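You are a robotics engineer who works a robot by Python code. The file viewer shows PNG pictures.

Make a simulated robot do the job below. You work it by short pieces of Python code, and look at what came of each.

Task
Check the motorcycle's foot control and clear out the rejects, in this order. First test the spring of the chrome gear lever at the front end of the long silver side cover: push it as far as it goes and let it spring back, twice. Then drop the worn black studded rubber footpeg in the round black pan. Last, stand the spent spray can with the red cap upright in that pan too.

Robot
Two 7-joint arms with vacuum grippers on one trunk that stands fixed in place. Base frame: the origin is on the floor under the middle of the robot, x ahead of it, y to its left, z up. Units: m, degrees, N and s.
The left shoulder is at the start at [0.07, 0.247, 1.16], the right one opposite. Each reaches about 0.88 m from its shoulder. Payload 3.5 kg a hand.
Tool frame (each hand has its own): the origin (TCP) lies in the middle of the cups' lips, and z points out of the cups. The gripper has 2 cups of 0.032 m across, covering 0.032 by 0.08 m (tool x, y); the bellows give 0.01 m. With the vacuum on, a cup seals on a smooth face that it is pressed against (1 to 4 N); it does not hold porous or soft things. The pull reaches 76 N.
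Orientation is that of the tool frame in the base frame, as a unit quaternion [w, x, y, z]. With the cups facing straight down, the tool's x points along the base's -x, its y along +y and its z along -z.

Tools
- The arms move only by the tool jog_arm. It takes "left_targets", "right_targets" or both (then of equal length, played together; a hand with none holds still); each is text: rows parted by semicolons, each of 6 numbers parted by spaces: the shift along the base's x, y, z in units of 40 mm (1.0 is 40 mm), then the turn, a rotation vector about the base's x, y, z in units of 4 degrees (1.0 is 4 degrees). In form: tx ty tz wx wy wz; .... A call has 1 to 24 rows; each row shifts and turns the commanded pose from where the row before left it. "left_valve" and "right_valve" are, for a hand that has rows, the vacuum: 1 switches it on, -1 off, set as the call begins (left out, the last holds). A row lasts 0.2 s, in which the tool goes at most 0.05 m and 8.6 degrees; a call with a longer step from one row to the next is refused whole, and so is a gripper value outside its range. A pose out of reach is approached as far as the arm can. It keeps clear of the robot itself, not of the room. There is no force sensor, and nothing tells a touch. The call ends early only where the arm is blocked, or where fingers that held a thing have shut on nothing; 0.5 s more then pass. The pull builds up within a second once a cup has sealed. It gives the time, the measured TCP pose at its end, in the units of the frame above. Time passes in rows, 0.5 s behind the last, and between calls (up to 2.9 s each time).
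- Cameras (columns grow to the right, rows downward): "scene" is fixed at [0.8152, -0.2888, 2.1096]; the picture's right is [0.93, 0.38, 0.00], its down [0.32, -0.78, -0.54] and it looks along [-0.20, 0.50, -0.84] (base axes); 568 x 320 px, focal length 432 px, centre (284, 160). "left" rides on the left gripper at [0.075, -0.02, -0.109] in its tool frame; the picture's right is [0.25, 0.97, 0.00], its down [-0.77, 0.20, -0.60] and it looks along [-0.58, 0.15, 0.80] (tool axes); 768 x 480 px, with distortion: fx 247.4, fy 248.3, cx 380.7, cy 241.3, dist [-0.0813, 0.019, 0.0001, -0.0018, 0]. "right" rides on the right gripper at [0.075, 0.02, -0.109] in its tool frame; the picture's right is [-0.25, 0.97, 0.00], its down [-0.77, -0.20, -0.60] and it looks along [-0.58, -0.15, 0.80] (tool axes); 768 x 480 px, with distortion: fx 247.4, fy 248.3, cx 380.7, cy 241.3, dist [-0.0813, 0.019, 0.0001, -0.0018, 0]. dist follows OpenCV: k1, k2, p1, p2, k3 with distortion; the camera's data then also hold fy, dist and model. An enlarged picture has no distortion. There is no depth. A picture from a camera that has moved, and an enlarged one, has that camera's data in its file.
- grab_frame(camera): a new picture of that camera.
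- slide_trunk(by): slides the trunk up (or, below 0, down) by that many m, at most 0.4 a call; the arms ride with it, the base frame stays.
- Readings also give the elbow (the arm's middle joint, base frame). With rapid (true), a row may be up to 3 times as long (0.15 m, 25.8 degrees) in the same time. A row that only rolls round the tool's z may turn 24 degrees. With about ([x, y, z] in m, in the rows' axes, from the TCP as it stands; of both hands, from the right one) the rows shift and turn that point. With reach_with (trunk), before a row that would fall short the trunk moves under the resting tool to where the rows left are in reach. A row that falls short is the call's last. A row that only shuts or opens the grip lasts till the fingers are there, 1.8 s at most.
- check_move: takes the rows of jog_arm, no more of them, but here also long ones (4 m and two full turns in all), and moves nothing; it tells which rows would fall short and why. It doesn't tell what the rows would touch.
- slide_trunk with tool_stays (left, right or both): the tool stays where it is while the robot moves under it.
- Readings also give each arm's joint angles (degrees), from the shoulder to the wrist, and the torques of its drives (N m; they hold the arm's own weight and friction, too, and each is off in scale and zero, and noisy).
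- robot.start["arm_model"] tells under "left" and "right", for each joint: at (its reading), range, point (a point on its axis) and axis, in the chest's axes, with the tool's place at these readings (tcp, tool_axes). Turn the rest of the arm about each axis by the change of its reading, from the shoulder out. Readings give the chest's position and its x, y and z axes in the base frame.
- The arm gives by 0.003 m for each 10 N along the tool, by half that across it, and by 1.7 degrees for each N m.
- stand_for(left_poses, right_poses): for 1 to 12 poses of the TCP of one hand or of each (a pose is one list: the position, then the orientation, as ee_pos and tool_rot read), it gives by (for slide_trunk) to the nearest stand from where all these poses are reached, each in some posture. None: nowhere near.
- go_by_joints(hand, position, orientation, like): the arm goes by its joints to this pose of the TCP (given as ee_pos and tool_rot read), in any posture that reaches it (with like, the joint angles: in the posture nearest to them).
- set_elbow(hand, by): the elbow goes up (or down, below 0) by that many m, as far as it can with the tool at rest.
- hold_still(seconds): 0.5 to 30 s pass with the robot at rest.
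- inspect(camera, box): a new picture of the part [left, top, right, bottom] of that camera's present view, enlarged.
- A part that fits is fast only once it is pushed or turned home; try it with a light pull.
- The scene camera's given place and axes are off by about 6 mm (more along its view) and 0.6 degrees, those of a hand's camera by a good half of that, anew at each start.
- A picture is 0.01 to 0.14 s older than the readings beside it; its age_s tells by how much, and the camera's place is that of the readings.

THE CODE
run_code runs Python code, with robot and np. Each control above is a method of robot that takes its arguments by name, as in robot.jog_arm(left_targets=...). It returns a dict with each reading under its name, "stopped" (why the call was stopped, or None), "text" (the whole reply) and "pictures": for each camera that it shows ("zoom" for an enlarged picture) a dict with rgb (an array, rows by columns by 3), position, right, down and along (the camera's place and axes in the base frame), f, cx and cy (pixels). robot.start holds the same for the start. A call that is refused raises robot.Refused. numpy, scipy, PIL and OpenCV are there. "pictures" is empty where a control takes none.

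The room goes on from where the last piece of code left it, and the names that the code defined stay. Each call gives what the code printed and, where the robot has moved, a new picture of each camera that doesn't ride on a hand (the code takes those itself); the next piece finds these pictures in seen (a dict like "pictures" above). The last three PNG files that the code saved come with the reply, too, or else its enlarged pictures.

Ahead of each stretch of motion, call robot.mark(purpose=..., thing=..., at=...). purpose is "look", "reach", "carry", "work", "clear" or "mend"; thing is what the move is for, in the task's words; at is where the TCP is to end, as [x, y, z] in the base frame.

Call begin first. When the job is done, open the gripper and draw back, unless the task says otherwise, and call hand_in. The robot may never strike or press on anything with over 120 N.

Request:
begin()

```text
The code runs in /workdir/runs/start0.
t: 0.0
left_ee_pos: [0.3496, 0.5463, 1.2906]
left_tool_rot: [0.0, 0.0, 1.0, 0.0]
left_joint angles: [167.2, 3.9, -63.7, 88.7, -51.5, -77.5, -12.5]
left_joint torques: [7.99, -7.77, -1.4, -6.72, 0.07, -0.08, -0.04]
left_elbow: [0.1635, 0.3005, 1.5019]
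right_ee_pos: [0.4582, 0.0301, 1.3332]
right_tool_rot: [-0.001, 0.001, 1.0, 0.0]
right_joint angles: [163.6, -17.2, 37.1, 63.8, 49.4, -94.3, -9.1]
right_joint torques: [11.63, 10.88, -0.63, -6.95, -0.01, 0.03, -0.03]
right_elbow: [0.1857, -0.1234, 1.4758]
trunk travel left (down, up): [-0.656, 0.184]
chest position: [-0.0005, -0.0012, 1.1597]
chest axes: [[1.0, 0.0004, -0.0001], [-0.0004, 1.0, -0.0002], [0.0001, 0.0002, 1.0]]
at 0 s; pictures: scene
```

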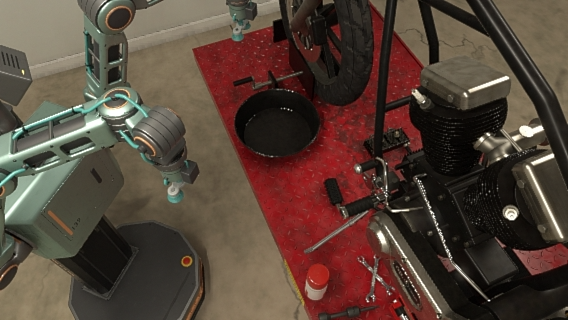

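```python
import cv2, json
from PIL import Image
def save(p,name,scale=1):
    im=Image.fromarray(p['rgb'])
    if scale!=1: im=im.resize((int(im.width*scale),int(im.height*scale)),Image.LANCZOS)
    im.save(name)
print(robot.start.keys())
print(robot.start['arm_model'])
s0=robot.start['pictures']['scene']
print({k:v for k,v in s0.items() if k!='rgb'})
save(s0,'scene0.png',2.5)
L0=robot.grab_frame(camera='left'); R0=robot.grab_frame(camera='right')
print(L0['text'])
L0=L0['pictures']['left'];R0=R0['pictures']['right']
print({k:v for k,v in L0.items() if k!='rgb'})
save(L0,'l0.png',1.5);save(R0,'r0.png',1.5)
```

```text
dict_keys(['stopped', 'text', 't', 'left_ee_pos', 'left_tool_rot', 'left_joint angles', 'left_joint torques', 'left_elbow', 'right_ee_pos', 'right_tool_rot', 'right_joint angles', 'right_joint torques', 'right_elbow', 'trunk travel left (down, up)', 'chest position', 'chest axes', 'pictures', 'arm_model'])
{'left': {'at': [167.2, 3.89, -63.68, 88.66, -51.5, -77.51, -12.48], 'range': [[-66.0, 170.0], [-23.0, 147.0], [-147.0, 147.0], [2.0, 144.0], [-84.0, 84.0], [-115.0, 115.0], [-172.0, 172.0]], 'point': [[0.0699, 0.174, 0.0001], [0.0699, 0.2465, 0.0001], [0.0936, 0.2537, 0.1044], [0.1619, 0.2985, 0.3428], [0.277, 0.5292, 0.3387], [0.351, 0.5457, 0.3219], [0.351, 0.5457, 0.2669]], 'axis': [[0.0, -1.0, -0.0002], [-0.9752, 0.0, 0.2215], [-0.221, -0.0676, -0.9729], [-0.8807, 0.4423, 0.1693], [0.2111, 0.0467, 0.9763], [0.2165, -0.9763, -0.0001], [-0.0001, -0.0002, 1.0]], 'slides': [False, False, False, False, False, False, False], 'tcp': [0.351, 0.5457, 0.1319], 'tool_axes': [[-1.0, -0.0004, -0.0001], [-0.0004, 1.0, 0.0002], [0.0001, 0.0002, -1.0]]}, 'right': {'at': [163.61, -17.2, 37.08, 63.84, 49.42, -94.26, -9.12], 'range': [[-66.0, 170.0], [-23.0, 147.0],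 [-147.0, 147.0], [2.0, 144.0], [-84.0, 84.0], [-115.0, 115.0], [-172.0, 172.0]], 'point': [[0.0699, -0.1744, 0.0], [0.0699, -0.2469, 0.0], [0.0988, -0.2152, 0.0983], [0.1884, -0.1234, 0.3151], [0.3809, 0.0427, 0.3586], [0.4574, 0.0304, 0.3644], [0.4574, 0.0304, 0.3094]], 'axis': [[0.0, -1.0, -0.0002], [0.9594, 0.0001, -0.2821], [0.2695, 0.2956, 0.9165], [-0.645, 0.7622, -0.0562], [0.0734, -0.0114, -0.9972], [-0.1582, -0.9874, -0.0004], [0.0001, 0.0004, -1.0]], 'slides': [False, False, False, False, False, False, False], 'tcp': [0.4574, 0.0305, 0.1744], 'tool_axes': [[-1.0, -0.0004, -0.0001], [-0.0004, 1.0, 0.0004], [0.0001, 0.0004, -1.0]]}}
{'position': array([ 0.8152, -0.2888,  2.1096]), 'right': array([0.9269, 0.3753, 0.    ]), 'down': array([ 0.3161, -0.7807, -0.539 ]), 'along': array([-0.2023,  0.4996, -0.8423]), 'f': 431.7, 'cx': 284.0, 'cy': 160.0, 'age_s': 0.046}
taken
{'position': array([0.2749, 0.5259, 1.3989]), 'right': array([-2.530e-01,  9.675e-01, -8.000e-04]), 'down': array([0.7715, 0.2021, 0.6033]), 'along': array([ 0.5838,  0.152 , -0.7975]), 'f': 247.4, 'cx': 380.7, 'cy': 241.3, 'fy': 248.3, 'dist': array([-0.0813,  0.019 ,  0.0001, -0.0018,  0.    ]), 'model': 'radial', 'age_s': 0.026}
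at 0 s; pictures: scene0.png, l0.png, r0.png
```

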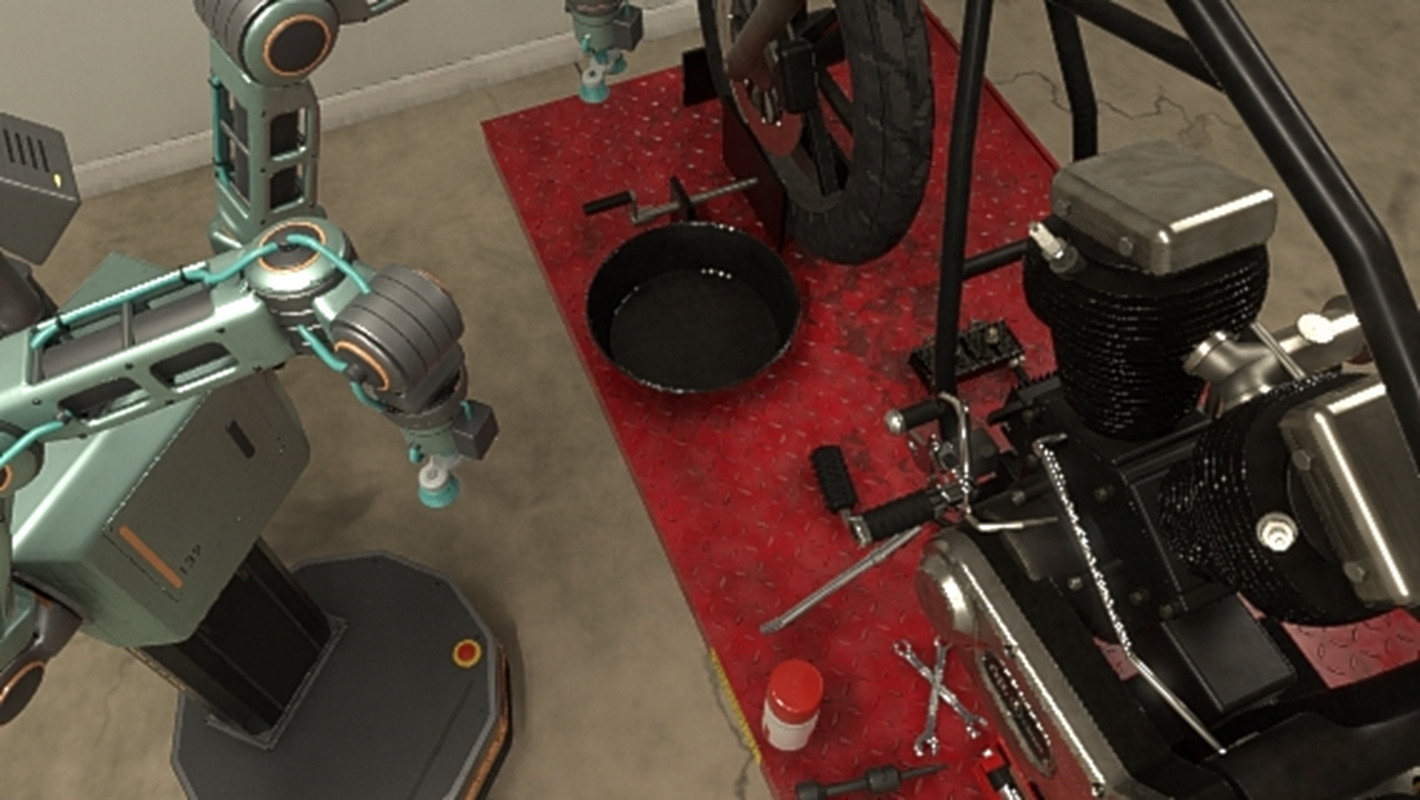

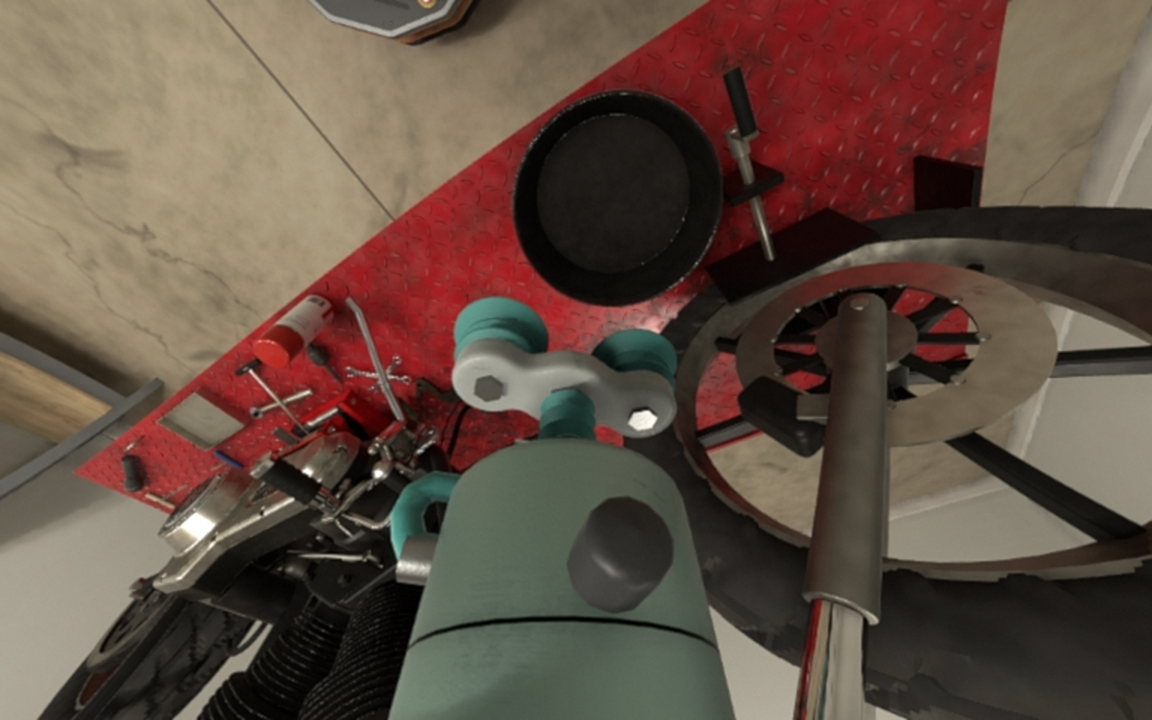

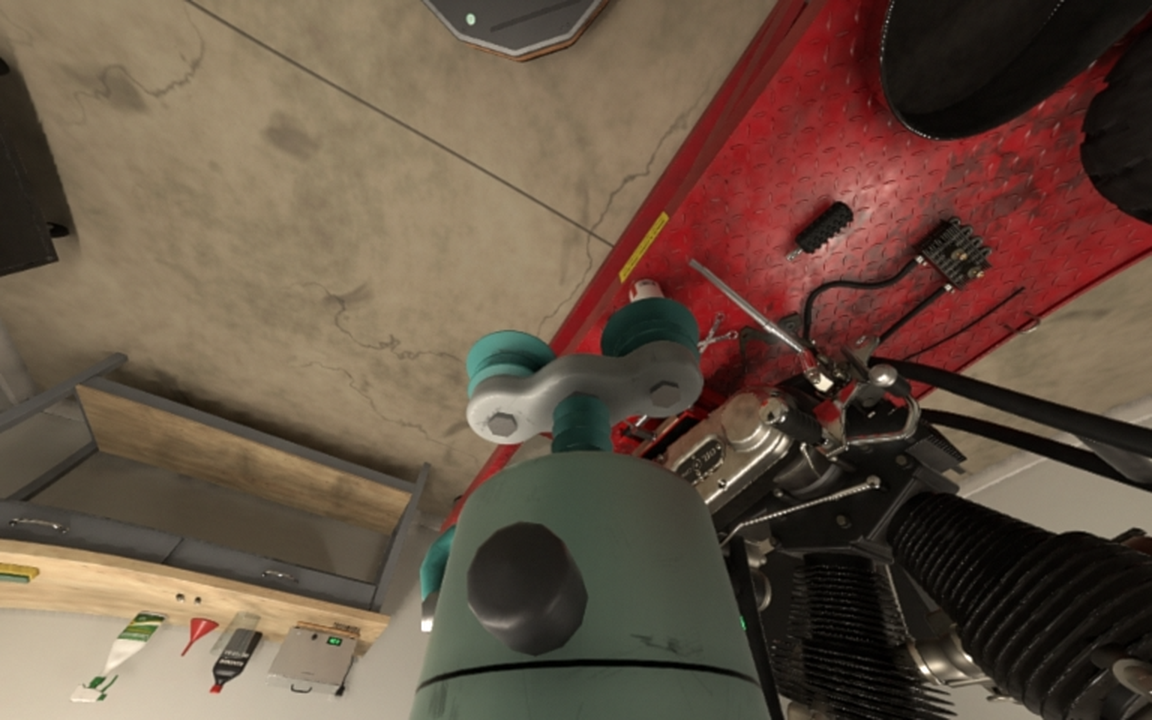

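```python
def zoom(cam,box,name):
    r=robot.inspect(camera=cam,box=box)
    p=r['pictures']['zoom']
    print(name,p['rgb'].shape,{k:v for k,v in p.items() if k!='rgb'})
    save(p,name)
    return p
zs1=zoom('scene',[310,135,430,235],'zs1.png')
zr1=zoom('right',[480,190,660,330],'zr1.png')
zl1=zoom('left',[130,250,310,390],'zl1.png')
```

```text
zs1.png (320, 568, 3) {'position': array([ 0.8152, -0.2888,  2.1096]), 'right': array([0.9269, 0.3753, 0.    ]), 'down': array([ 0.3161, -0.7807, -0.539 ]), 'along': array([-0.2023,  0.4996, -0.8423]), 'f': 1381.4, 'cx': 8.8, 'cy': 80.0, 'age_s': 0.046}
zr1.png (480, 768, 3) {'position': array([0.3831, 0.0496, 1.444 ]), 'right': array([ 0.252 ,  0.9677, -0.0016]), 'down': array([ 0.771 , -0.1998,  0.6047]), 'along': array([ 0.5849, -0.1536, -0.7964]), 'f': 777.4, 'cx': -256.8, 'cy': 175.7, 'age_s': 0.03}
zl1.png (480, 768, 3) {'position': array([0.2749, 0.5259, 1.3989]), 'right': array([-2.530e-01,  9.675e-01, -8.000e-04]), 'down': array([0.7715, 0.2021, 0.6033]), 'along': array([ 0.5838,  0.152 , -0.7975]), 'f': 781.4, 'cx': 924.1, 'cy': -27.5, 'age_s': 0.026}
at 0 s; pictures: zs1.png, zr1.png, zl1.png
```

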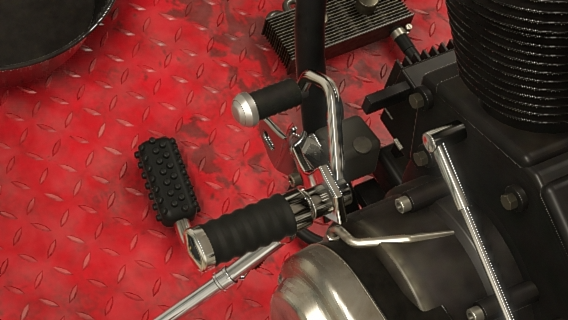

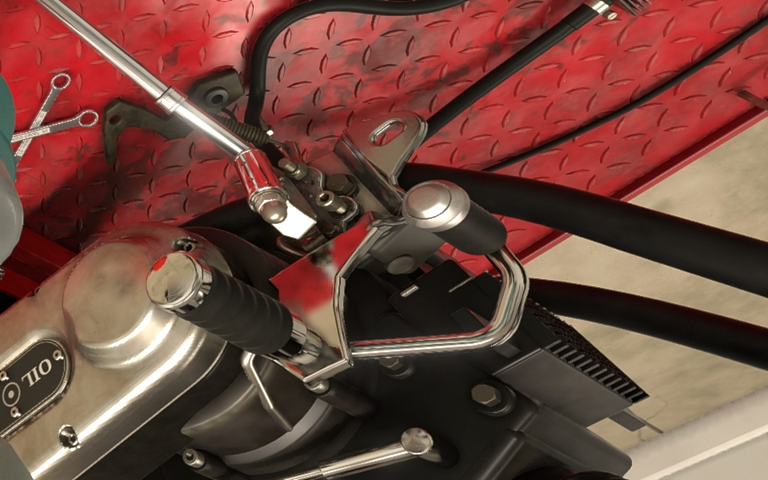

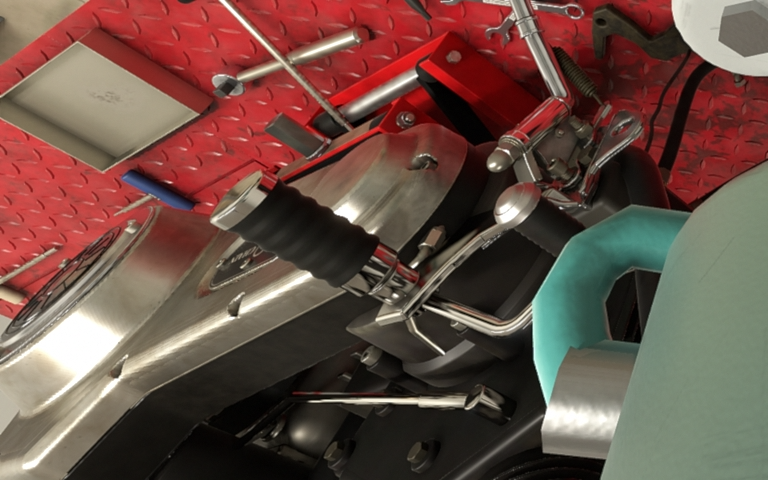

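```python
def ray(p,uv):
    u,v=uv
    if 'dist' in p:
        K=np.array([[p['f'],0,p['cx']],[0,p['fy'],p['cy']],[0,0,1]])
        q=cv2.undistortPointsIter(np.array([[[u,v]]],float),K,np.array(p['dist'],float),None,None,(3,100,1e-9))[0,0]
    else: q=np.array([(u-p['cx'])/p['f'],(v-p['cy'])/p.get('fy',p['f'])])
    d=q[0]*p['right']+q[1]*p['down']+p['along']
    return np.array(p['position']),d/np.linalg.norm(d)
def proj(p,X):
    d=np.array(X)-p['position']
    x,y,z=d@p['right'],d@p['down'],d@p['along']
    x=x/z;y=y/z
    if 'dist' in p:
        k1,k2,p1,p2,k3=p['dist'];r2=x*x+y*y
        c=1+k1*r2+k2*r2*r2+k3*r2**3
        x,y=x*c+2*p1*x*y+p2*(r2+2*x*x),y*c+p1*(r2+2*y*y)+2*p2*x*y
    return np.array([p['f']*x+p['cx'],p.get('fy',p['f'])*y+p['cy']]).T
def tri(*obs,verbose=True):
    A=np.zeros((3,3));b=np.zeros(3);rs=[]
    for p,uv in obs:
        o,d=ray(p,uv);M=np.eye(3)-np.outer(d,d);A+=M;b+=M@o;rs.append((o,M))
    X=np.linalg.solve(A,b)
    if verbose: print(np.round(X,4),'res mm',[round(1000*np.linalg.norm(M@(X-o)),1) for o,M in rs])
    return X
def onz(p,uv,z):
    o,d=ray(p,uv);return o+d*(z-o[2])/d[2]
np.set_printoptions(precision=4,suppress=True)
print('toe cap');tri((zs1,(243,110)),(zr1,(432,203)),(zl1,(512,204)))
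print('peg cap');tri((zs1,(197,250)),(zr1,(172,280)),(zl1,(236,198)))
print('rod end');tri((zs1,(429,141)),(zr1,(416,441)),(zl1,(478,398)))
zs2=zoom('scene',[335,150,430,225],'zs2.png')
save(zs2,'zs2.png',2.2)
zr2=zoom('right',[500,220,628,310],'zr2.png');save(zr2,'zr2.png',1.7)
zr3=zoom('right',[490,110,610,190],'zr3.png');save(zr3,'zr3.png',1.7)
```

```text
toe cap
[0.7689 0.3713 1.0801] res mm [np.float64(1.3), np.float64(4.3), np.float64(3.5)]
peg cap
[0.7741 0.2165 1.1008] res mm [np.float64(0.5), np.float64(3.7), np.float64(3.4)]
rod end
[0.9214 0.3618 1.1394] res mm [np.float64(1.9), np.float64(5.2), np.float64(4.1)]
zs2.png (320, 568, 3) {'position': array([ 0.8152, -0.2888,  2.1096]), 'right': array([0.9269, 0.3753, 0.    ]), 'down': array([ 0.3161, -0.7807, -0.539 ]), 'along': array([-0.2023,  0.4996, -0.8423]), 'f': 1841.9, 'cx': -136.3, 'cy': 42.7, 'age_s': 0.046}
zr2.png (480, 768, 3) {'position': array([0.3831, 0.0496, 1.444 ]), 'right': array([ 0.252 ,  0.9677, -0.0016]), 'down': array([ 0.771 , -0.1998,  0.6047]), 'along': array([ 0.5849, -0.1536, -0.7964]), 'f': 1224.2, 'cx': -581.8, 'cy': 113.3, 'age_s': 0.03}
zr3.png (480, 768, 3) {'position': array([0.3831, 0.0496, 1.444 ]), 'right': array([ 0.252 ,  0.9677, -0.0016]), 'down': array([ 0.771 , -0.1998,  0.6047]), 'along': array([ 0.5849, -0.1536, -0.7964]), 'f': 1321.8, 'cx': -581.1, 'cy': 758.9, 'age_s': 0.03}
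at 0 s; pictures: zs2.png, zr2.png, zr3.png
```

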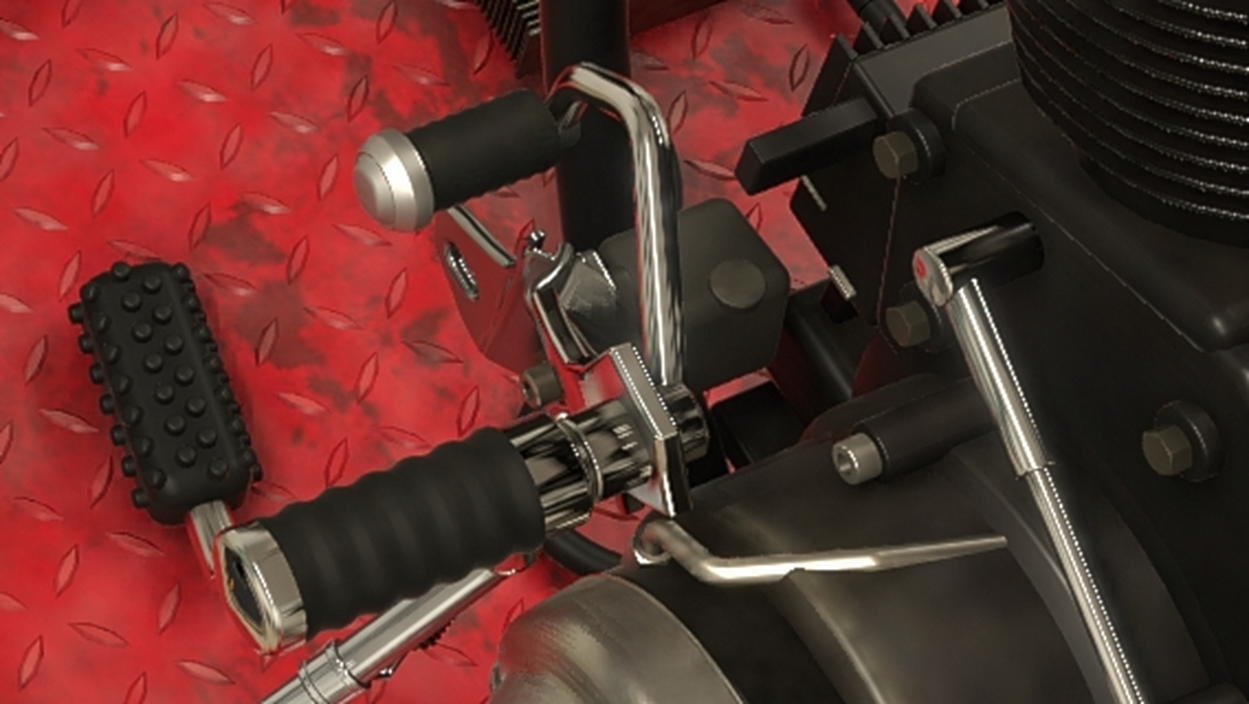

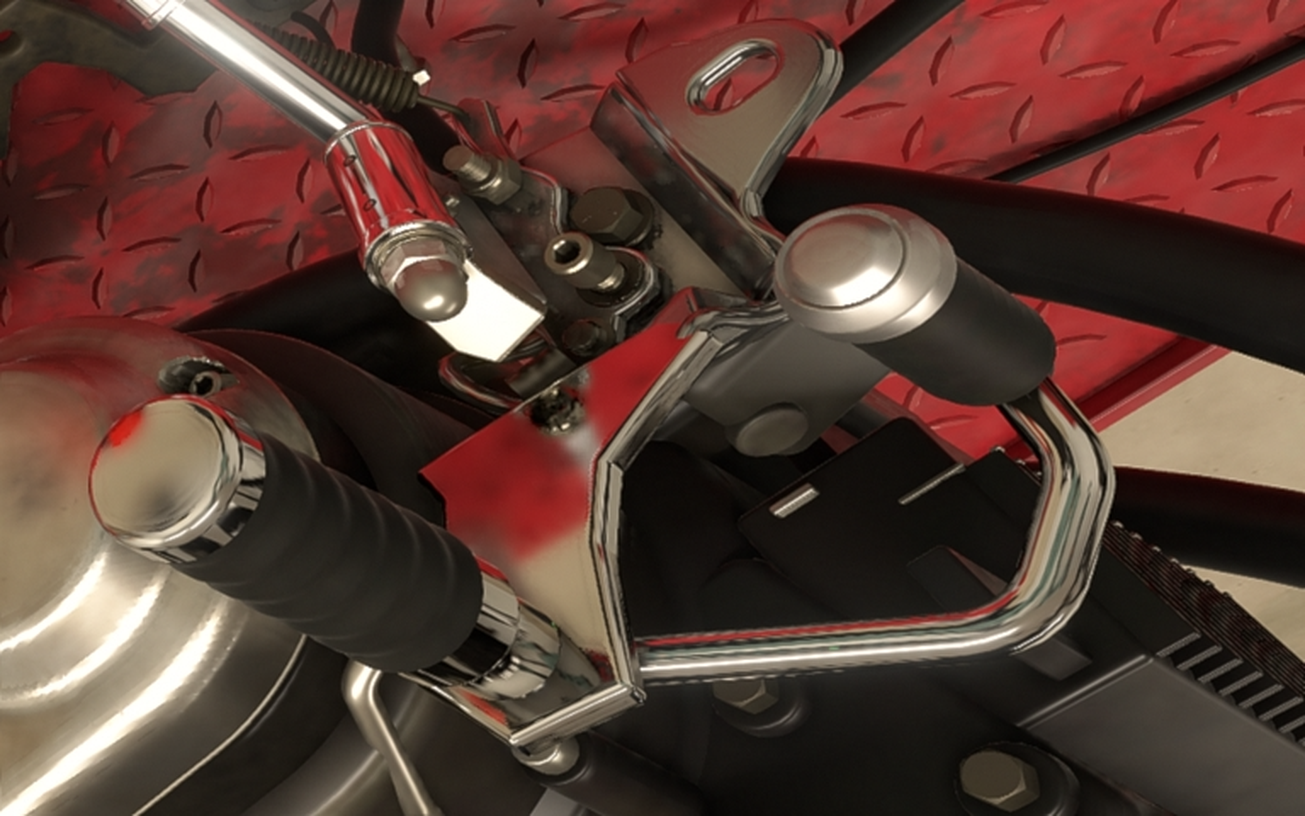

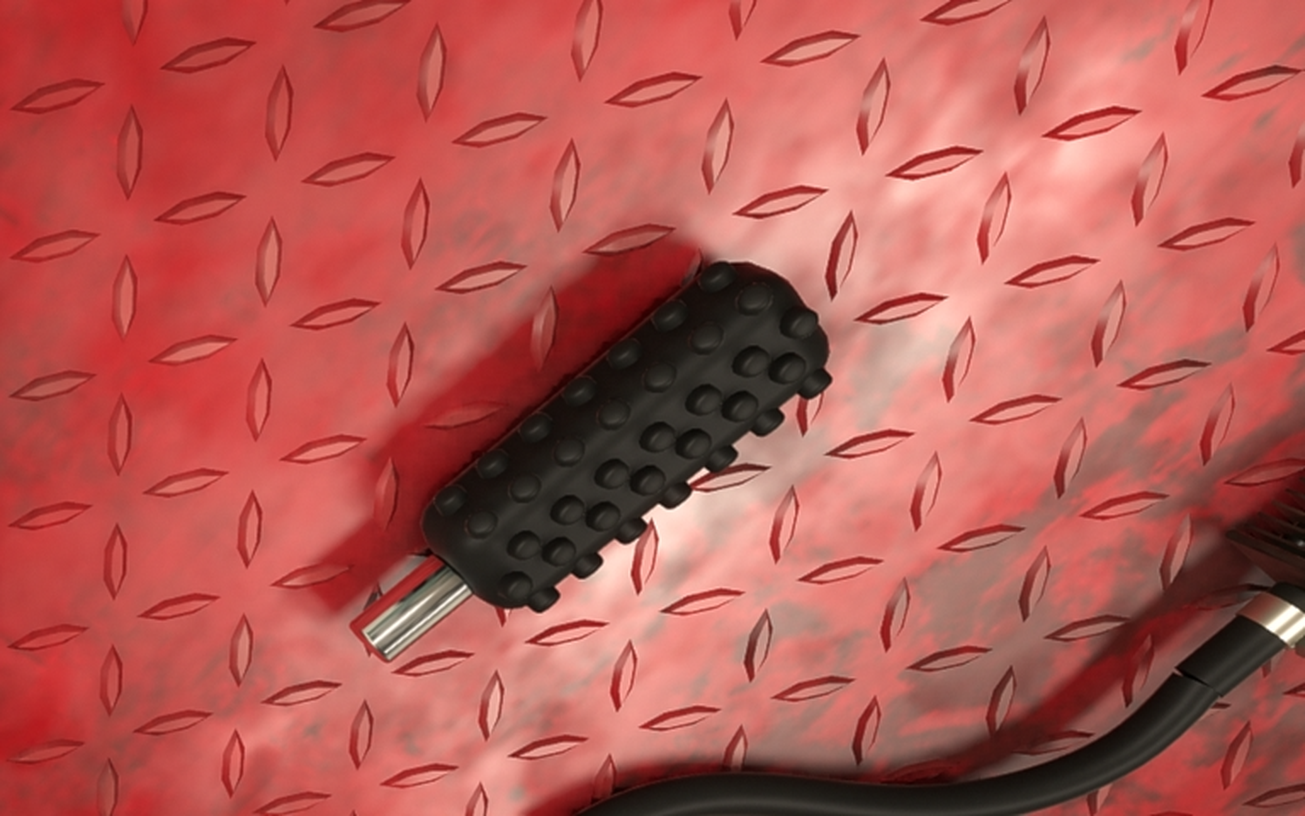

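```python
def zoom(cam,box,name,scale=1):
    r=robot.inspect(camera=cam,box=box)
    p=dict(r['pictures']['zoom'])
    if scale!=1:
        p['rgb']=cv2.resize(p['rgb'],None,fx=scale,fy=scale,interpolation=cv2.INTER_CUBIC)
        p['f']*=scale;p['cx']*=scale;p['cy']*=scale
    save(p,name)
    return p
def scaled(p,scale):
    p=dict(p)
    p['rgb']=cv2.resize(p['rgb'],None,fx=scale,fy=scale,interpolation=cv2.INTER_CUBIC)
    for k in ('f','cx','cy','fy'):
        if k in p:p[k]*=scale
    return p
zs2=scaled(zs2,2.2);zr2=scaled(zr2,1.7);zr3=scaled(zr3,1.7)
zs3=zoom('scene',[280,240,410,320],'zs3.png',2)
zl3=zoom('left',[140,180,280,270],'zl3.png',1.5)
zs4=zoom('scene',[200,60,360,165],'zs4.png',2)
```

```text
at 0 s; pictures: zs3.png, zl3.png, zs4.png
```

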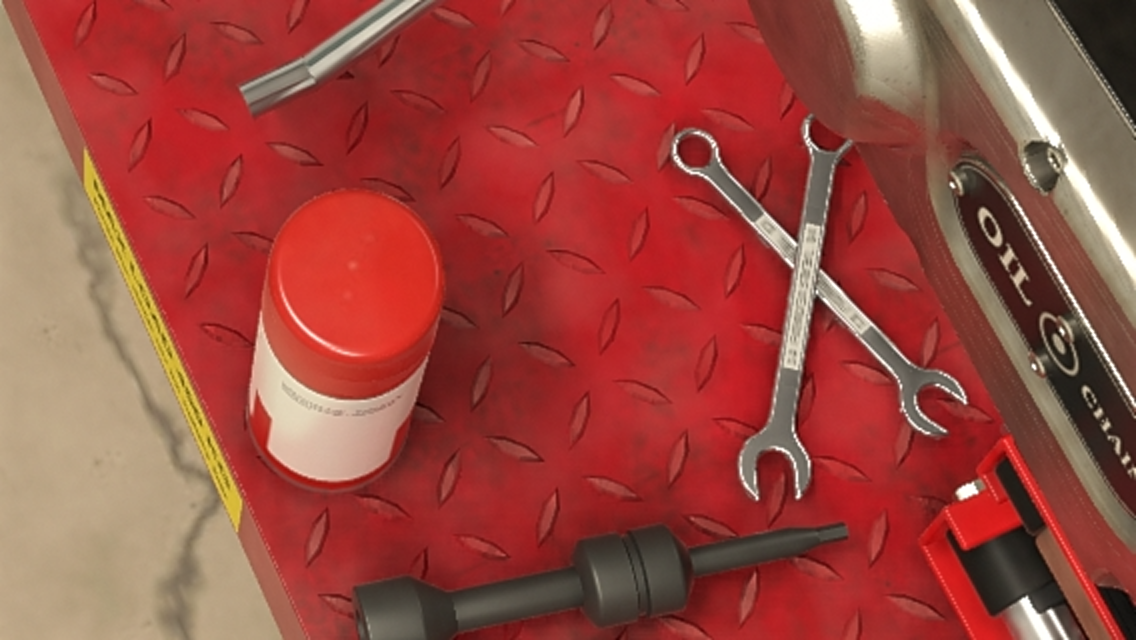

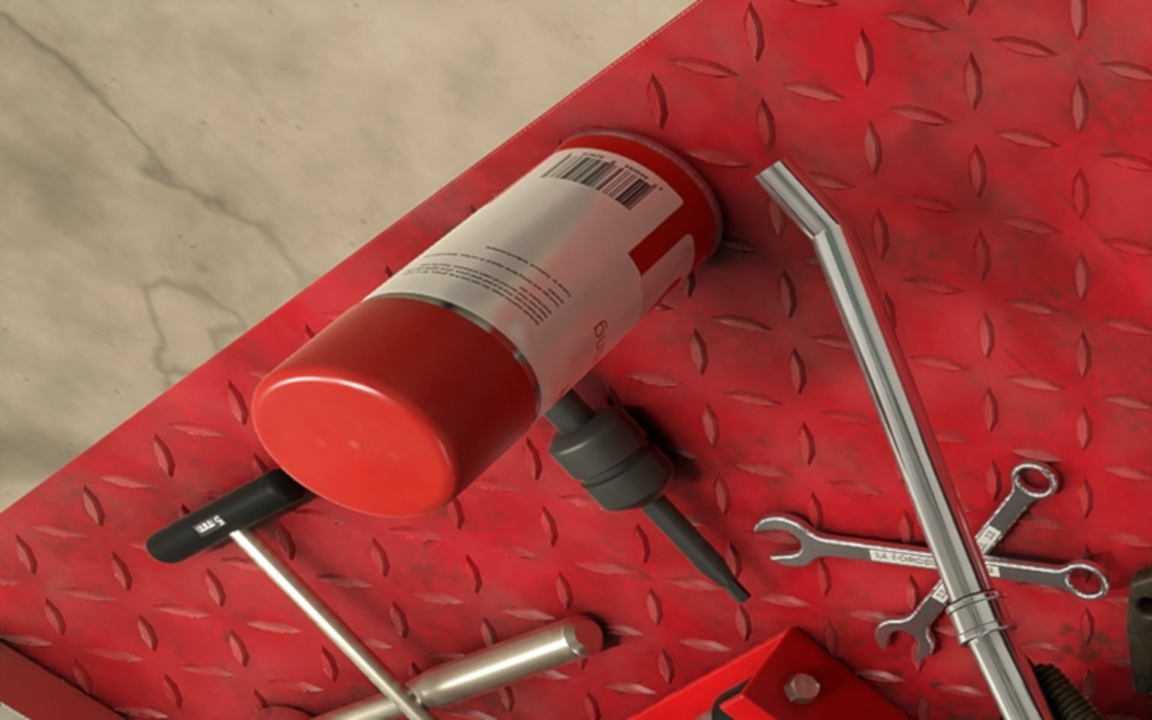

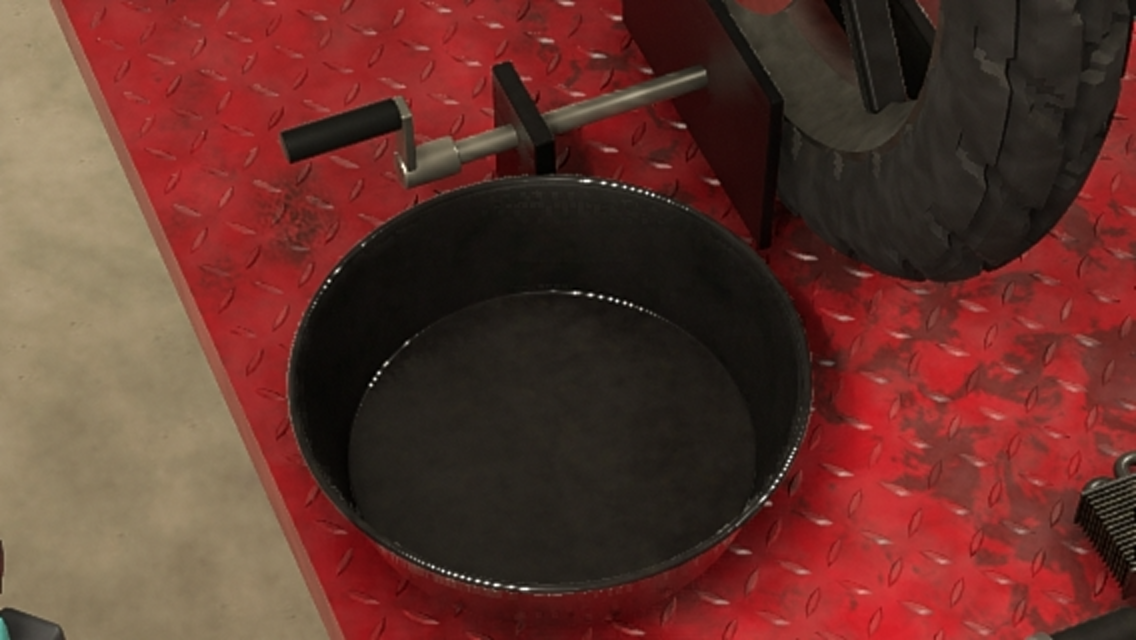

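```python
print('can top');tri((zs3,(353,265)),(zl3,(353,446)))
print('ring1');tri((zs3,(694,151)),(zl3,(1035,480)),(zr1,(60,82)))
print('ring2');tri((zl3,(1086,581)),(zr1,(88,119)))
print('torx tip');tri((zs3,(846,531)),(zl3,(744,598)))
print('stand tip');tri((zs3,(246,101)),(zl3,(767,170)))
print('peg stud end');tri((zs2,(225,565)),(zr3,(370,641)))
zl4=zoom('left',[320,40,540,220],'zl4.png',1.5)
zl5=zoom('left',[280,180,470,310],'zl5.png',1.5)
zr5=zoom('right',[295,180,485,310],'zr5.png',1.5)
```

```text
can top
[0.7578 0.111  0.8971] res mm [np.float64(0.7), np.float64(0.7)]
ring1
[0.8662 0.266  0.7287] res mm [np.float64(1.3), np.float64(3.8), np.float64(4.9)]
ring2
[0.9163 0.2918 0.7363] res mm [np.float64(4.6), np.float64(4.6)]
torx tip
[0.9623 0.1363 0.737 ] res mm [np.float64(1.2), np.float64(1.2)]
stand tip
[0.6901 0.1957 0.7828] res mm [np.float64(0.7), np.float64(0.7)]
peg stud end
[0.7472 0.3955 0.7561] res mm [np.float64(0.1), np.float64(0.1)]
at 0 s; pictures: zl4.png, zl5.png, zr5.png
```

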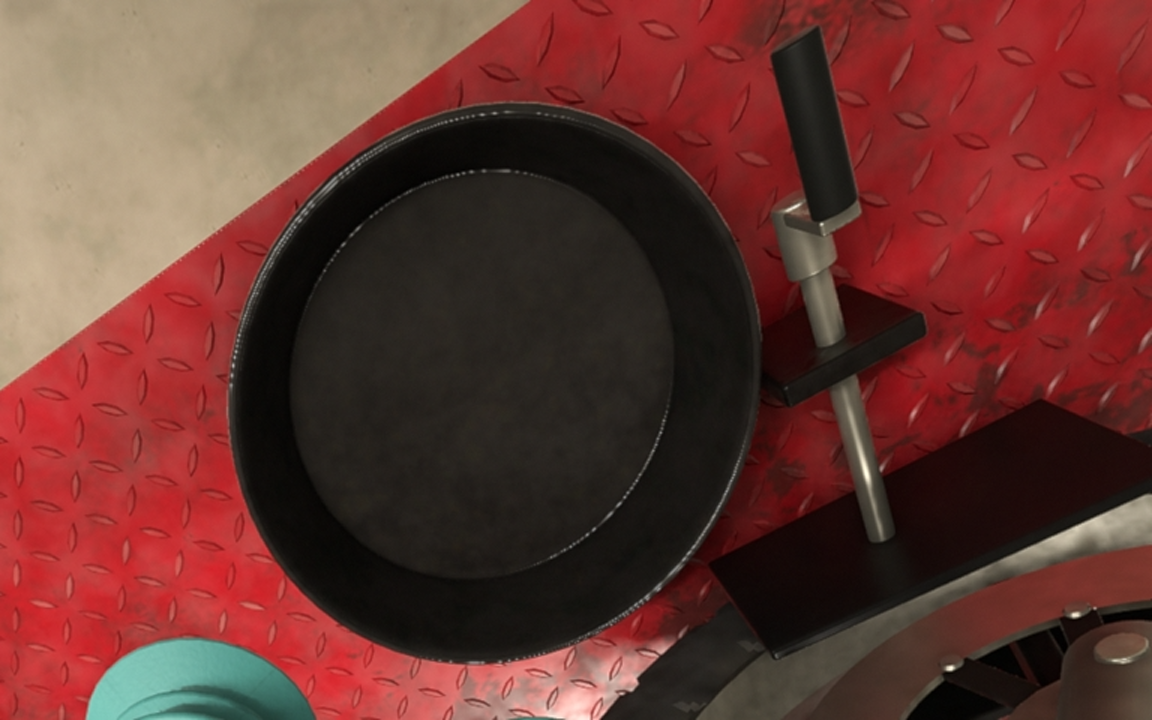

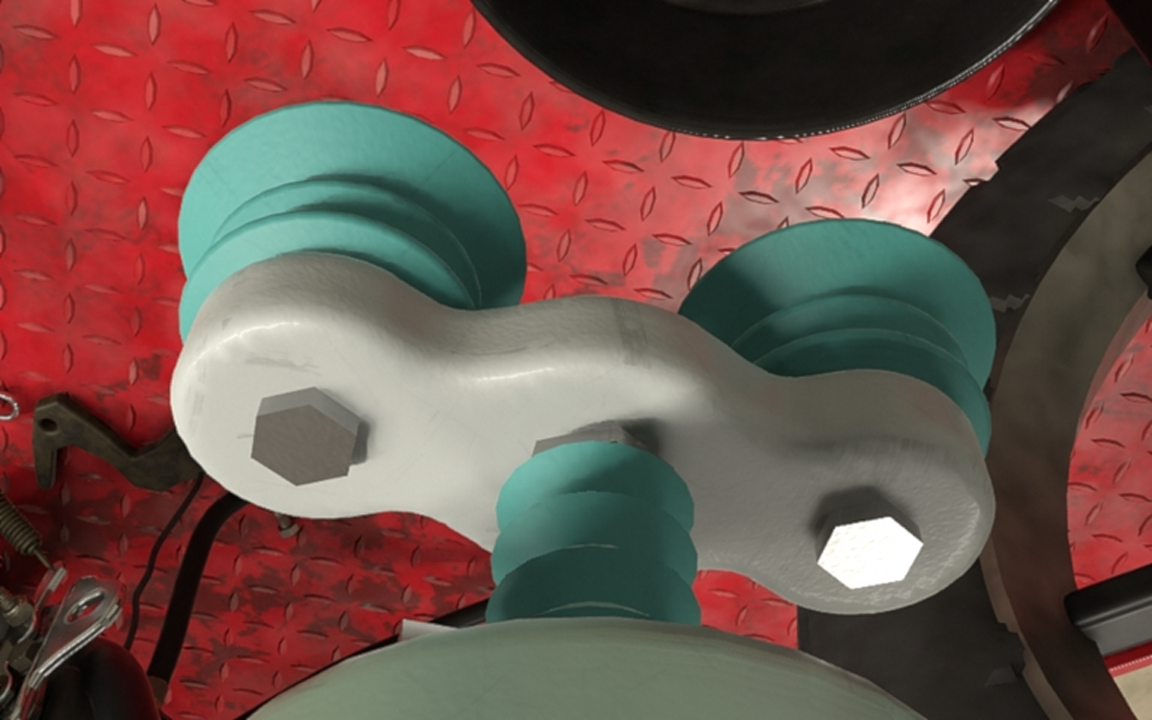

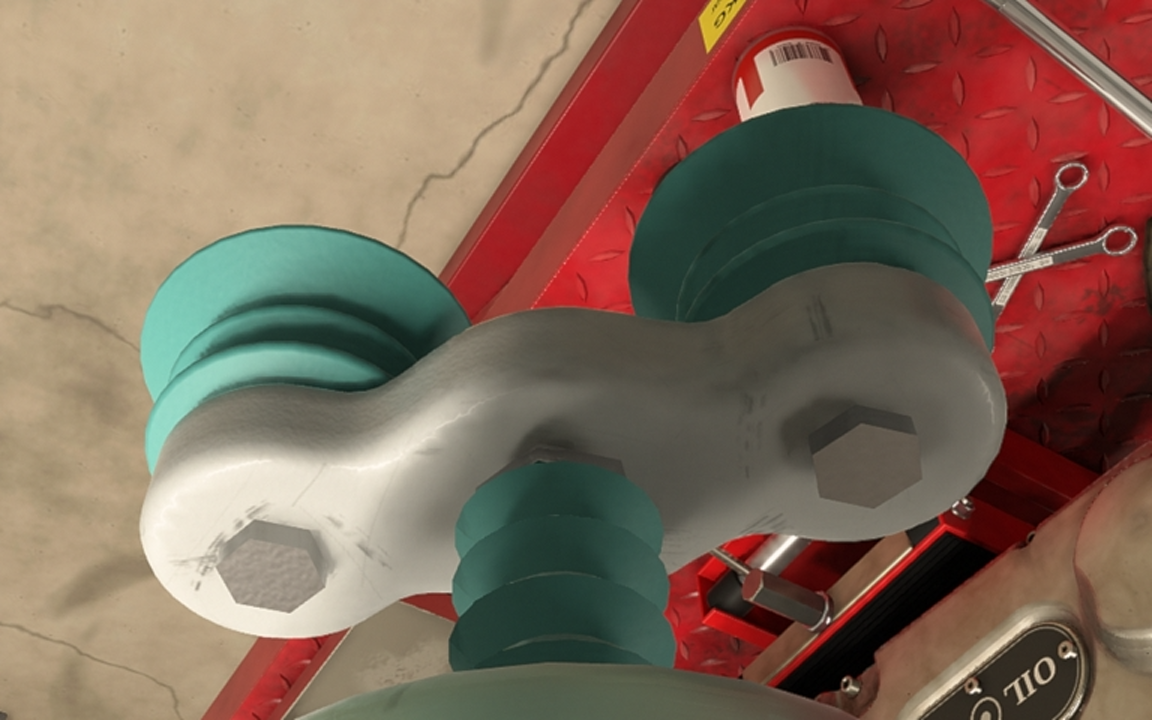

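```python
zs5=zoom('scene',[120,140,240,210],'zs5.png',2)
zs6=zoom('scene',[195,0,290,54],'zs6.png',2)
from scipy.spatial.transform import Rotation as Rot
def qR(q): return Rot.from_quat([q[1],q[2],q[3],q[0]]).as_matrix()
def Rq(R):
    q=Rot.from_matrix(R).as_quat();return [q[3],q[0],q[1],q[2]]
st=robot.start
TL0=(np.array(st['left_ee_pos']),qR(st['left_tool_rot']));TR0=(np.array(st['right_ee_pos']),qR(st['right_tool_rot']))
def cups(T,n=60):
    a=np.linspace(0,2*np.pi,n)
    return [T[0]+np.c_[0.016*np.cos(a),s*0.024+0.016*np.sin(a),0*a]@T[1].T for s in(-1,1)]
def draw(p,curves,name,col=(255,255,0),pts=[]):
    im=p['rgb'].copy()
    for c in curves:
        cv2.polylines(im,[np.round((proj(p,c)-0.5)*16).astype(np.int32)],False,col,1,cv2.LINE_AA,4)
    for X in pts:
        u=proj(p,X);cv2.drawMarker(im,(int(u[0]),int(u[1])),(0,255,255),cv2.MARKER_CROSS,12,1)
    Image.fromarray(im).save(name)
draw(zs5,cups(TR0),'a.png');draw(zs6,cups(TL0),'b.png');draw(zr5,cups(TR0),'c.png')
```

```text
at 0 s; pictures: a.png, b.png, c.png
```

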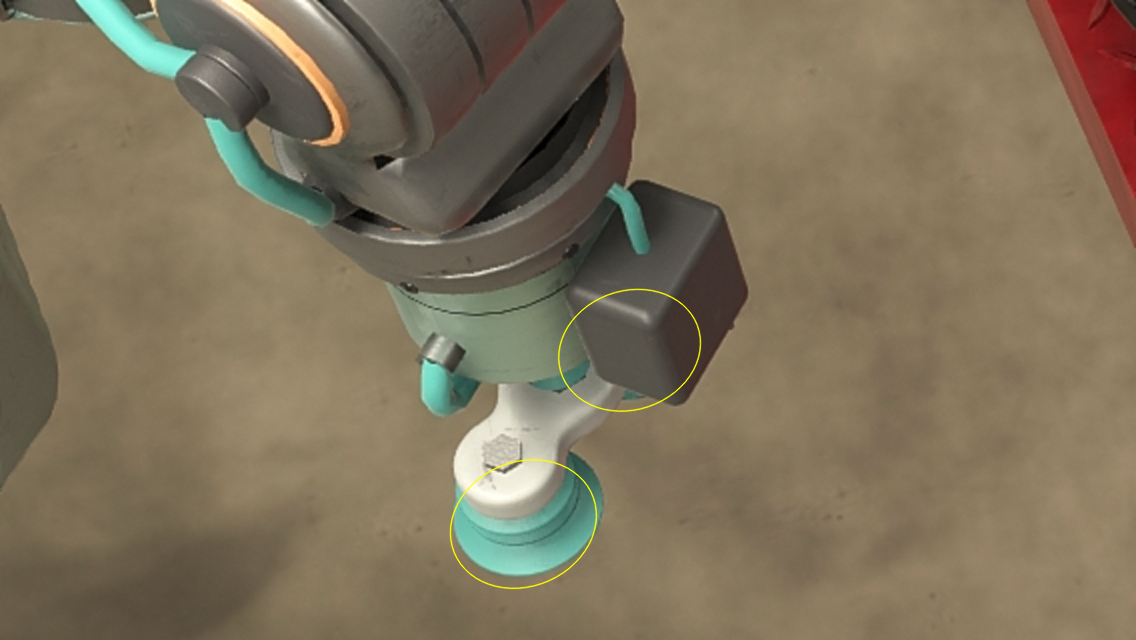

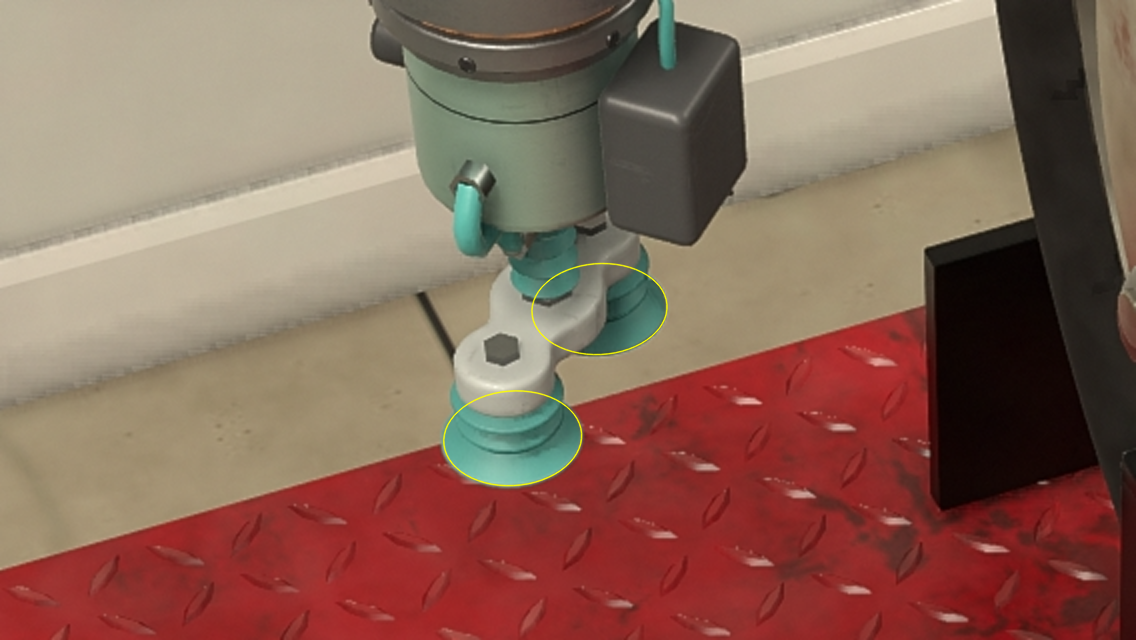

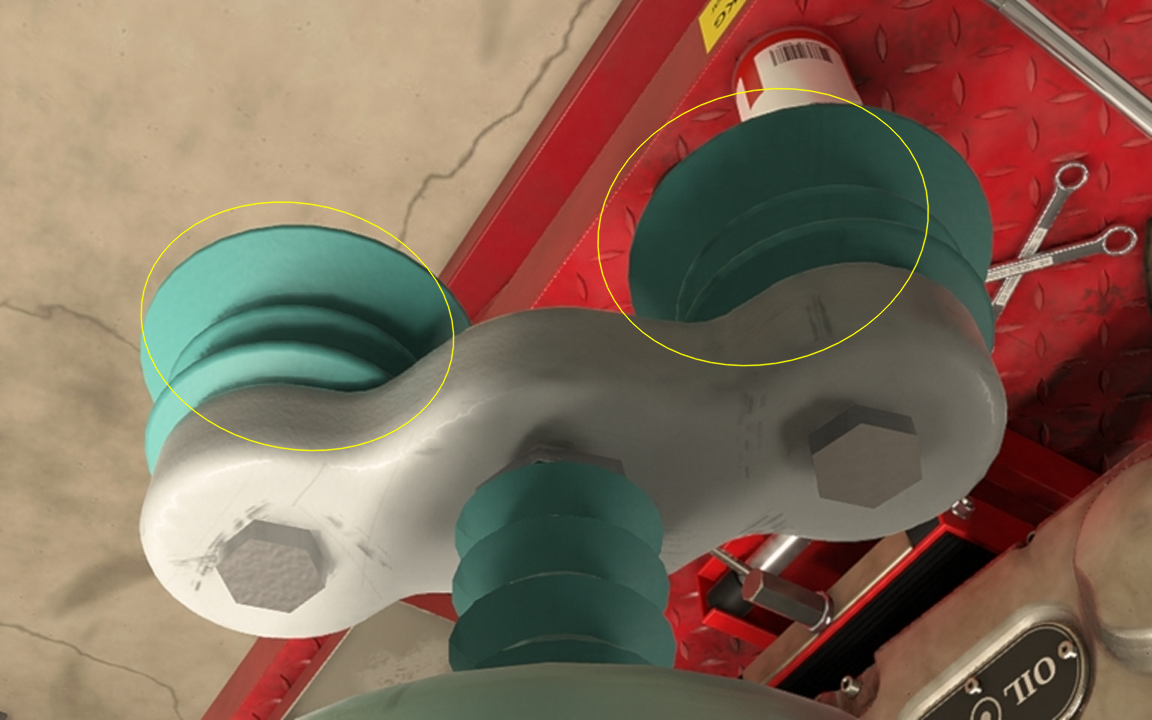

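```python
from scipy.optimize import least_squares
from scipy.ndimage import map_coordinates
def teal(p):
    im=p['rgb'].astype(float);return (im[...,1]-im[...,0])/(im[...,1]+im[...,0]+5)
def arc(p,c,a0,a1,r0,r1,n=16,thr=0.05):
    t=cv2.GaussianBlur(teal(p),(0,0),0.8);out=[]
    for a in np.radians(np.linspace(a0,a1,n)):
        r=np.arange(r1,r0,-0.25);u=c[0]+r*np.cos(a);v=c[1]-r*np.sin(a)
        s=map_coordinates(t,[v,u],order=1);i=np.argmax(s>thr)
        out.append((u[i]+.5,v[i]+.5))
    return np.array(out)
arcs=[('R',zr5,TR0,1,arc(zr5,(810,250),0,195,100,220)),('R',zr5,TR0,-1,arc(zr5,(305,355),15,190,100,200)),
('L',zl5,TL0,-1,arc(zl5,(352,245),-15,185,100,210)),('L',zl5,TL0,1,arc(zl5,(838,345),-10,165,90,200)),
('S',zs5,TR0,-1,arc(zs5,(528,510),-165,40,50,95,thr=0.03)),('S',zs6,TL0,-1,arc(zs6,(513,438),-175,10,30,80,thr=0.0)),('S',zs6,TL0,1,arc(zs6,(600,308),-90,25,30,85,n=8,thr=0.06))]
ims=[]
for k,p,T,s,a in arcs:
    im=p['rgb'].copy()
    for u in a: cv2.circle(im,(int(u[0]),int(u[1])),2,(255,255,0),-1)
    c=a.mean(0).astype(int);x0=max(c[0]-200,0);y0=min(max(c[1]-150,0),im.shape[0]-300)
    ims.append(im[y0:y0+300,x0:x0+400])
ims.append(ims[-1]*0)
Image.fromarray(np.vstack([np.hstack(ims[:4]),np.hstack(ims[4:])])).save('a.png')
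zr6=zoom('right',[570,110,720,230],'zr6.png',1.5)
zs7=zoom('scene',[310,100,430,170],'zs7.png',2)
```

```text
at 0 s; pictures: a.png, zr6.png, zs7.png
```

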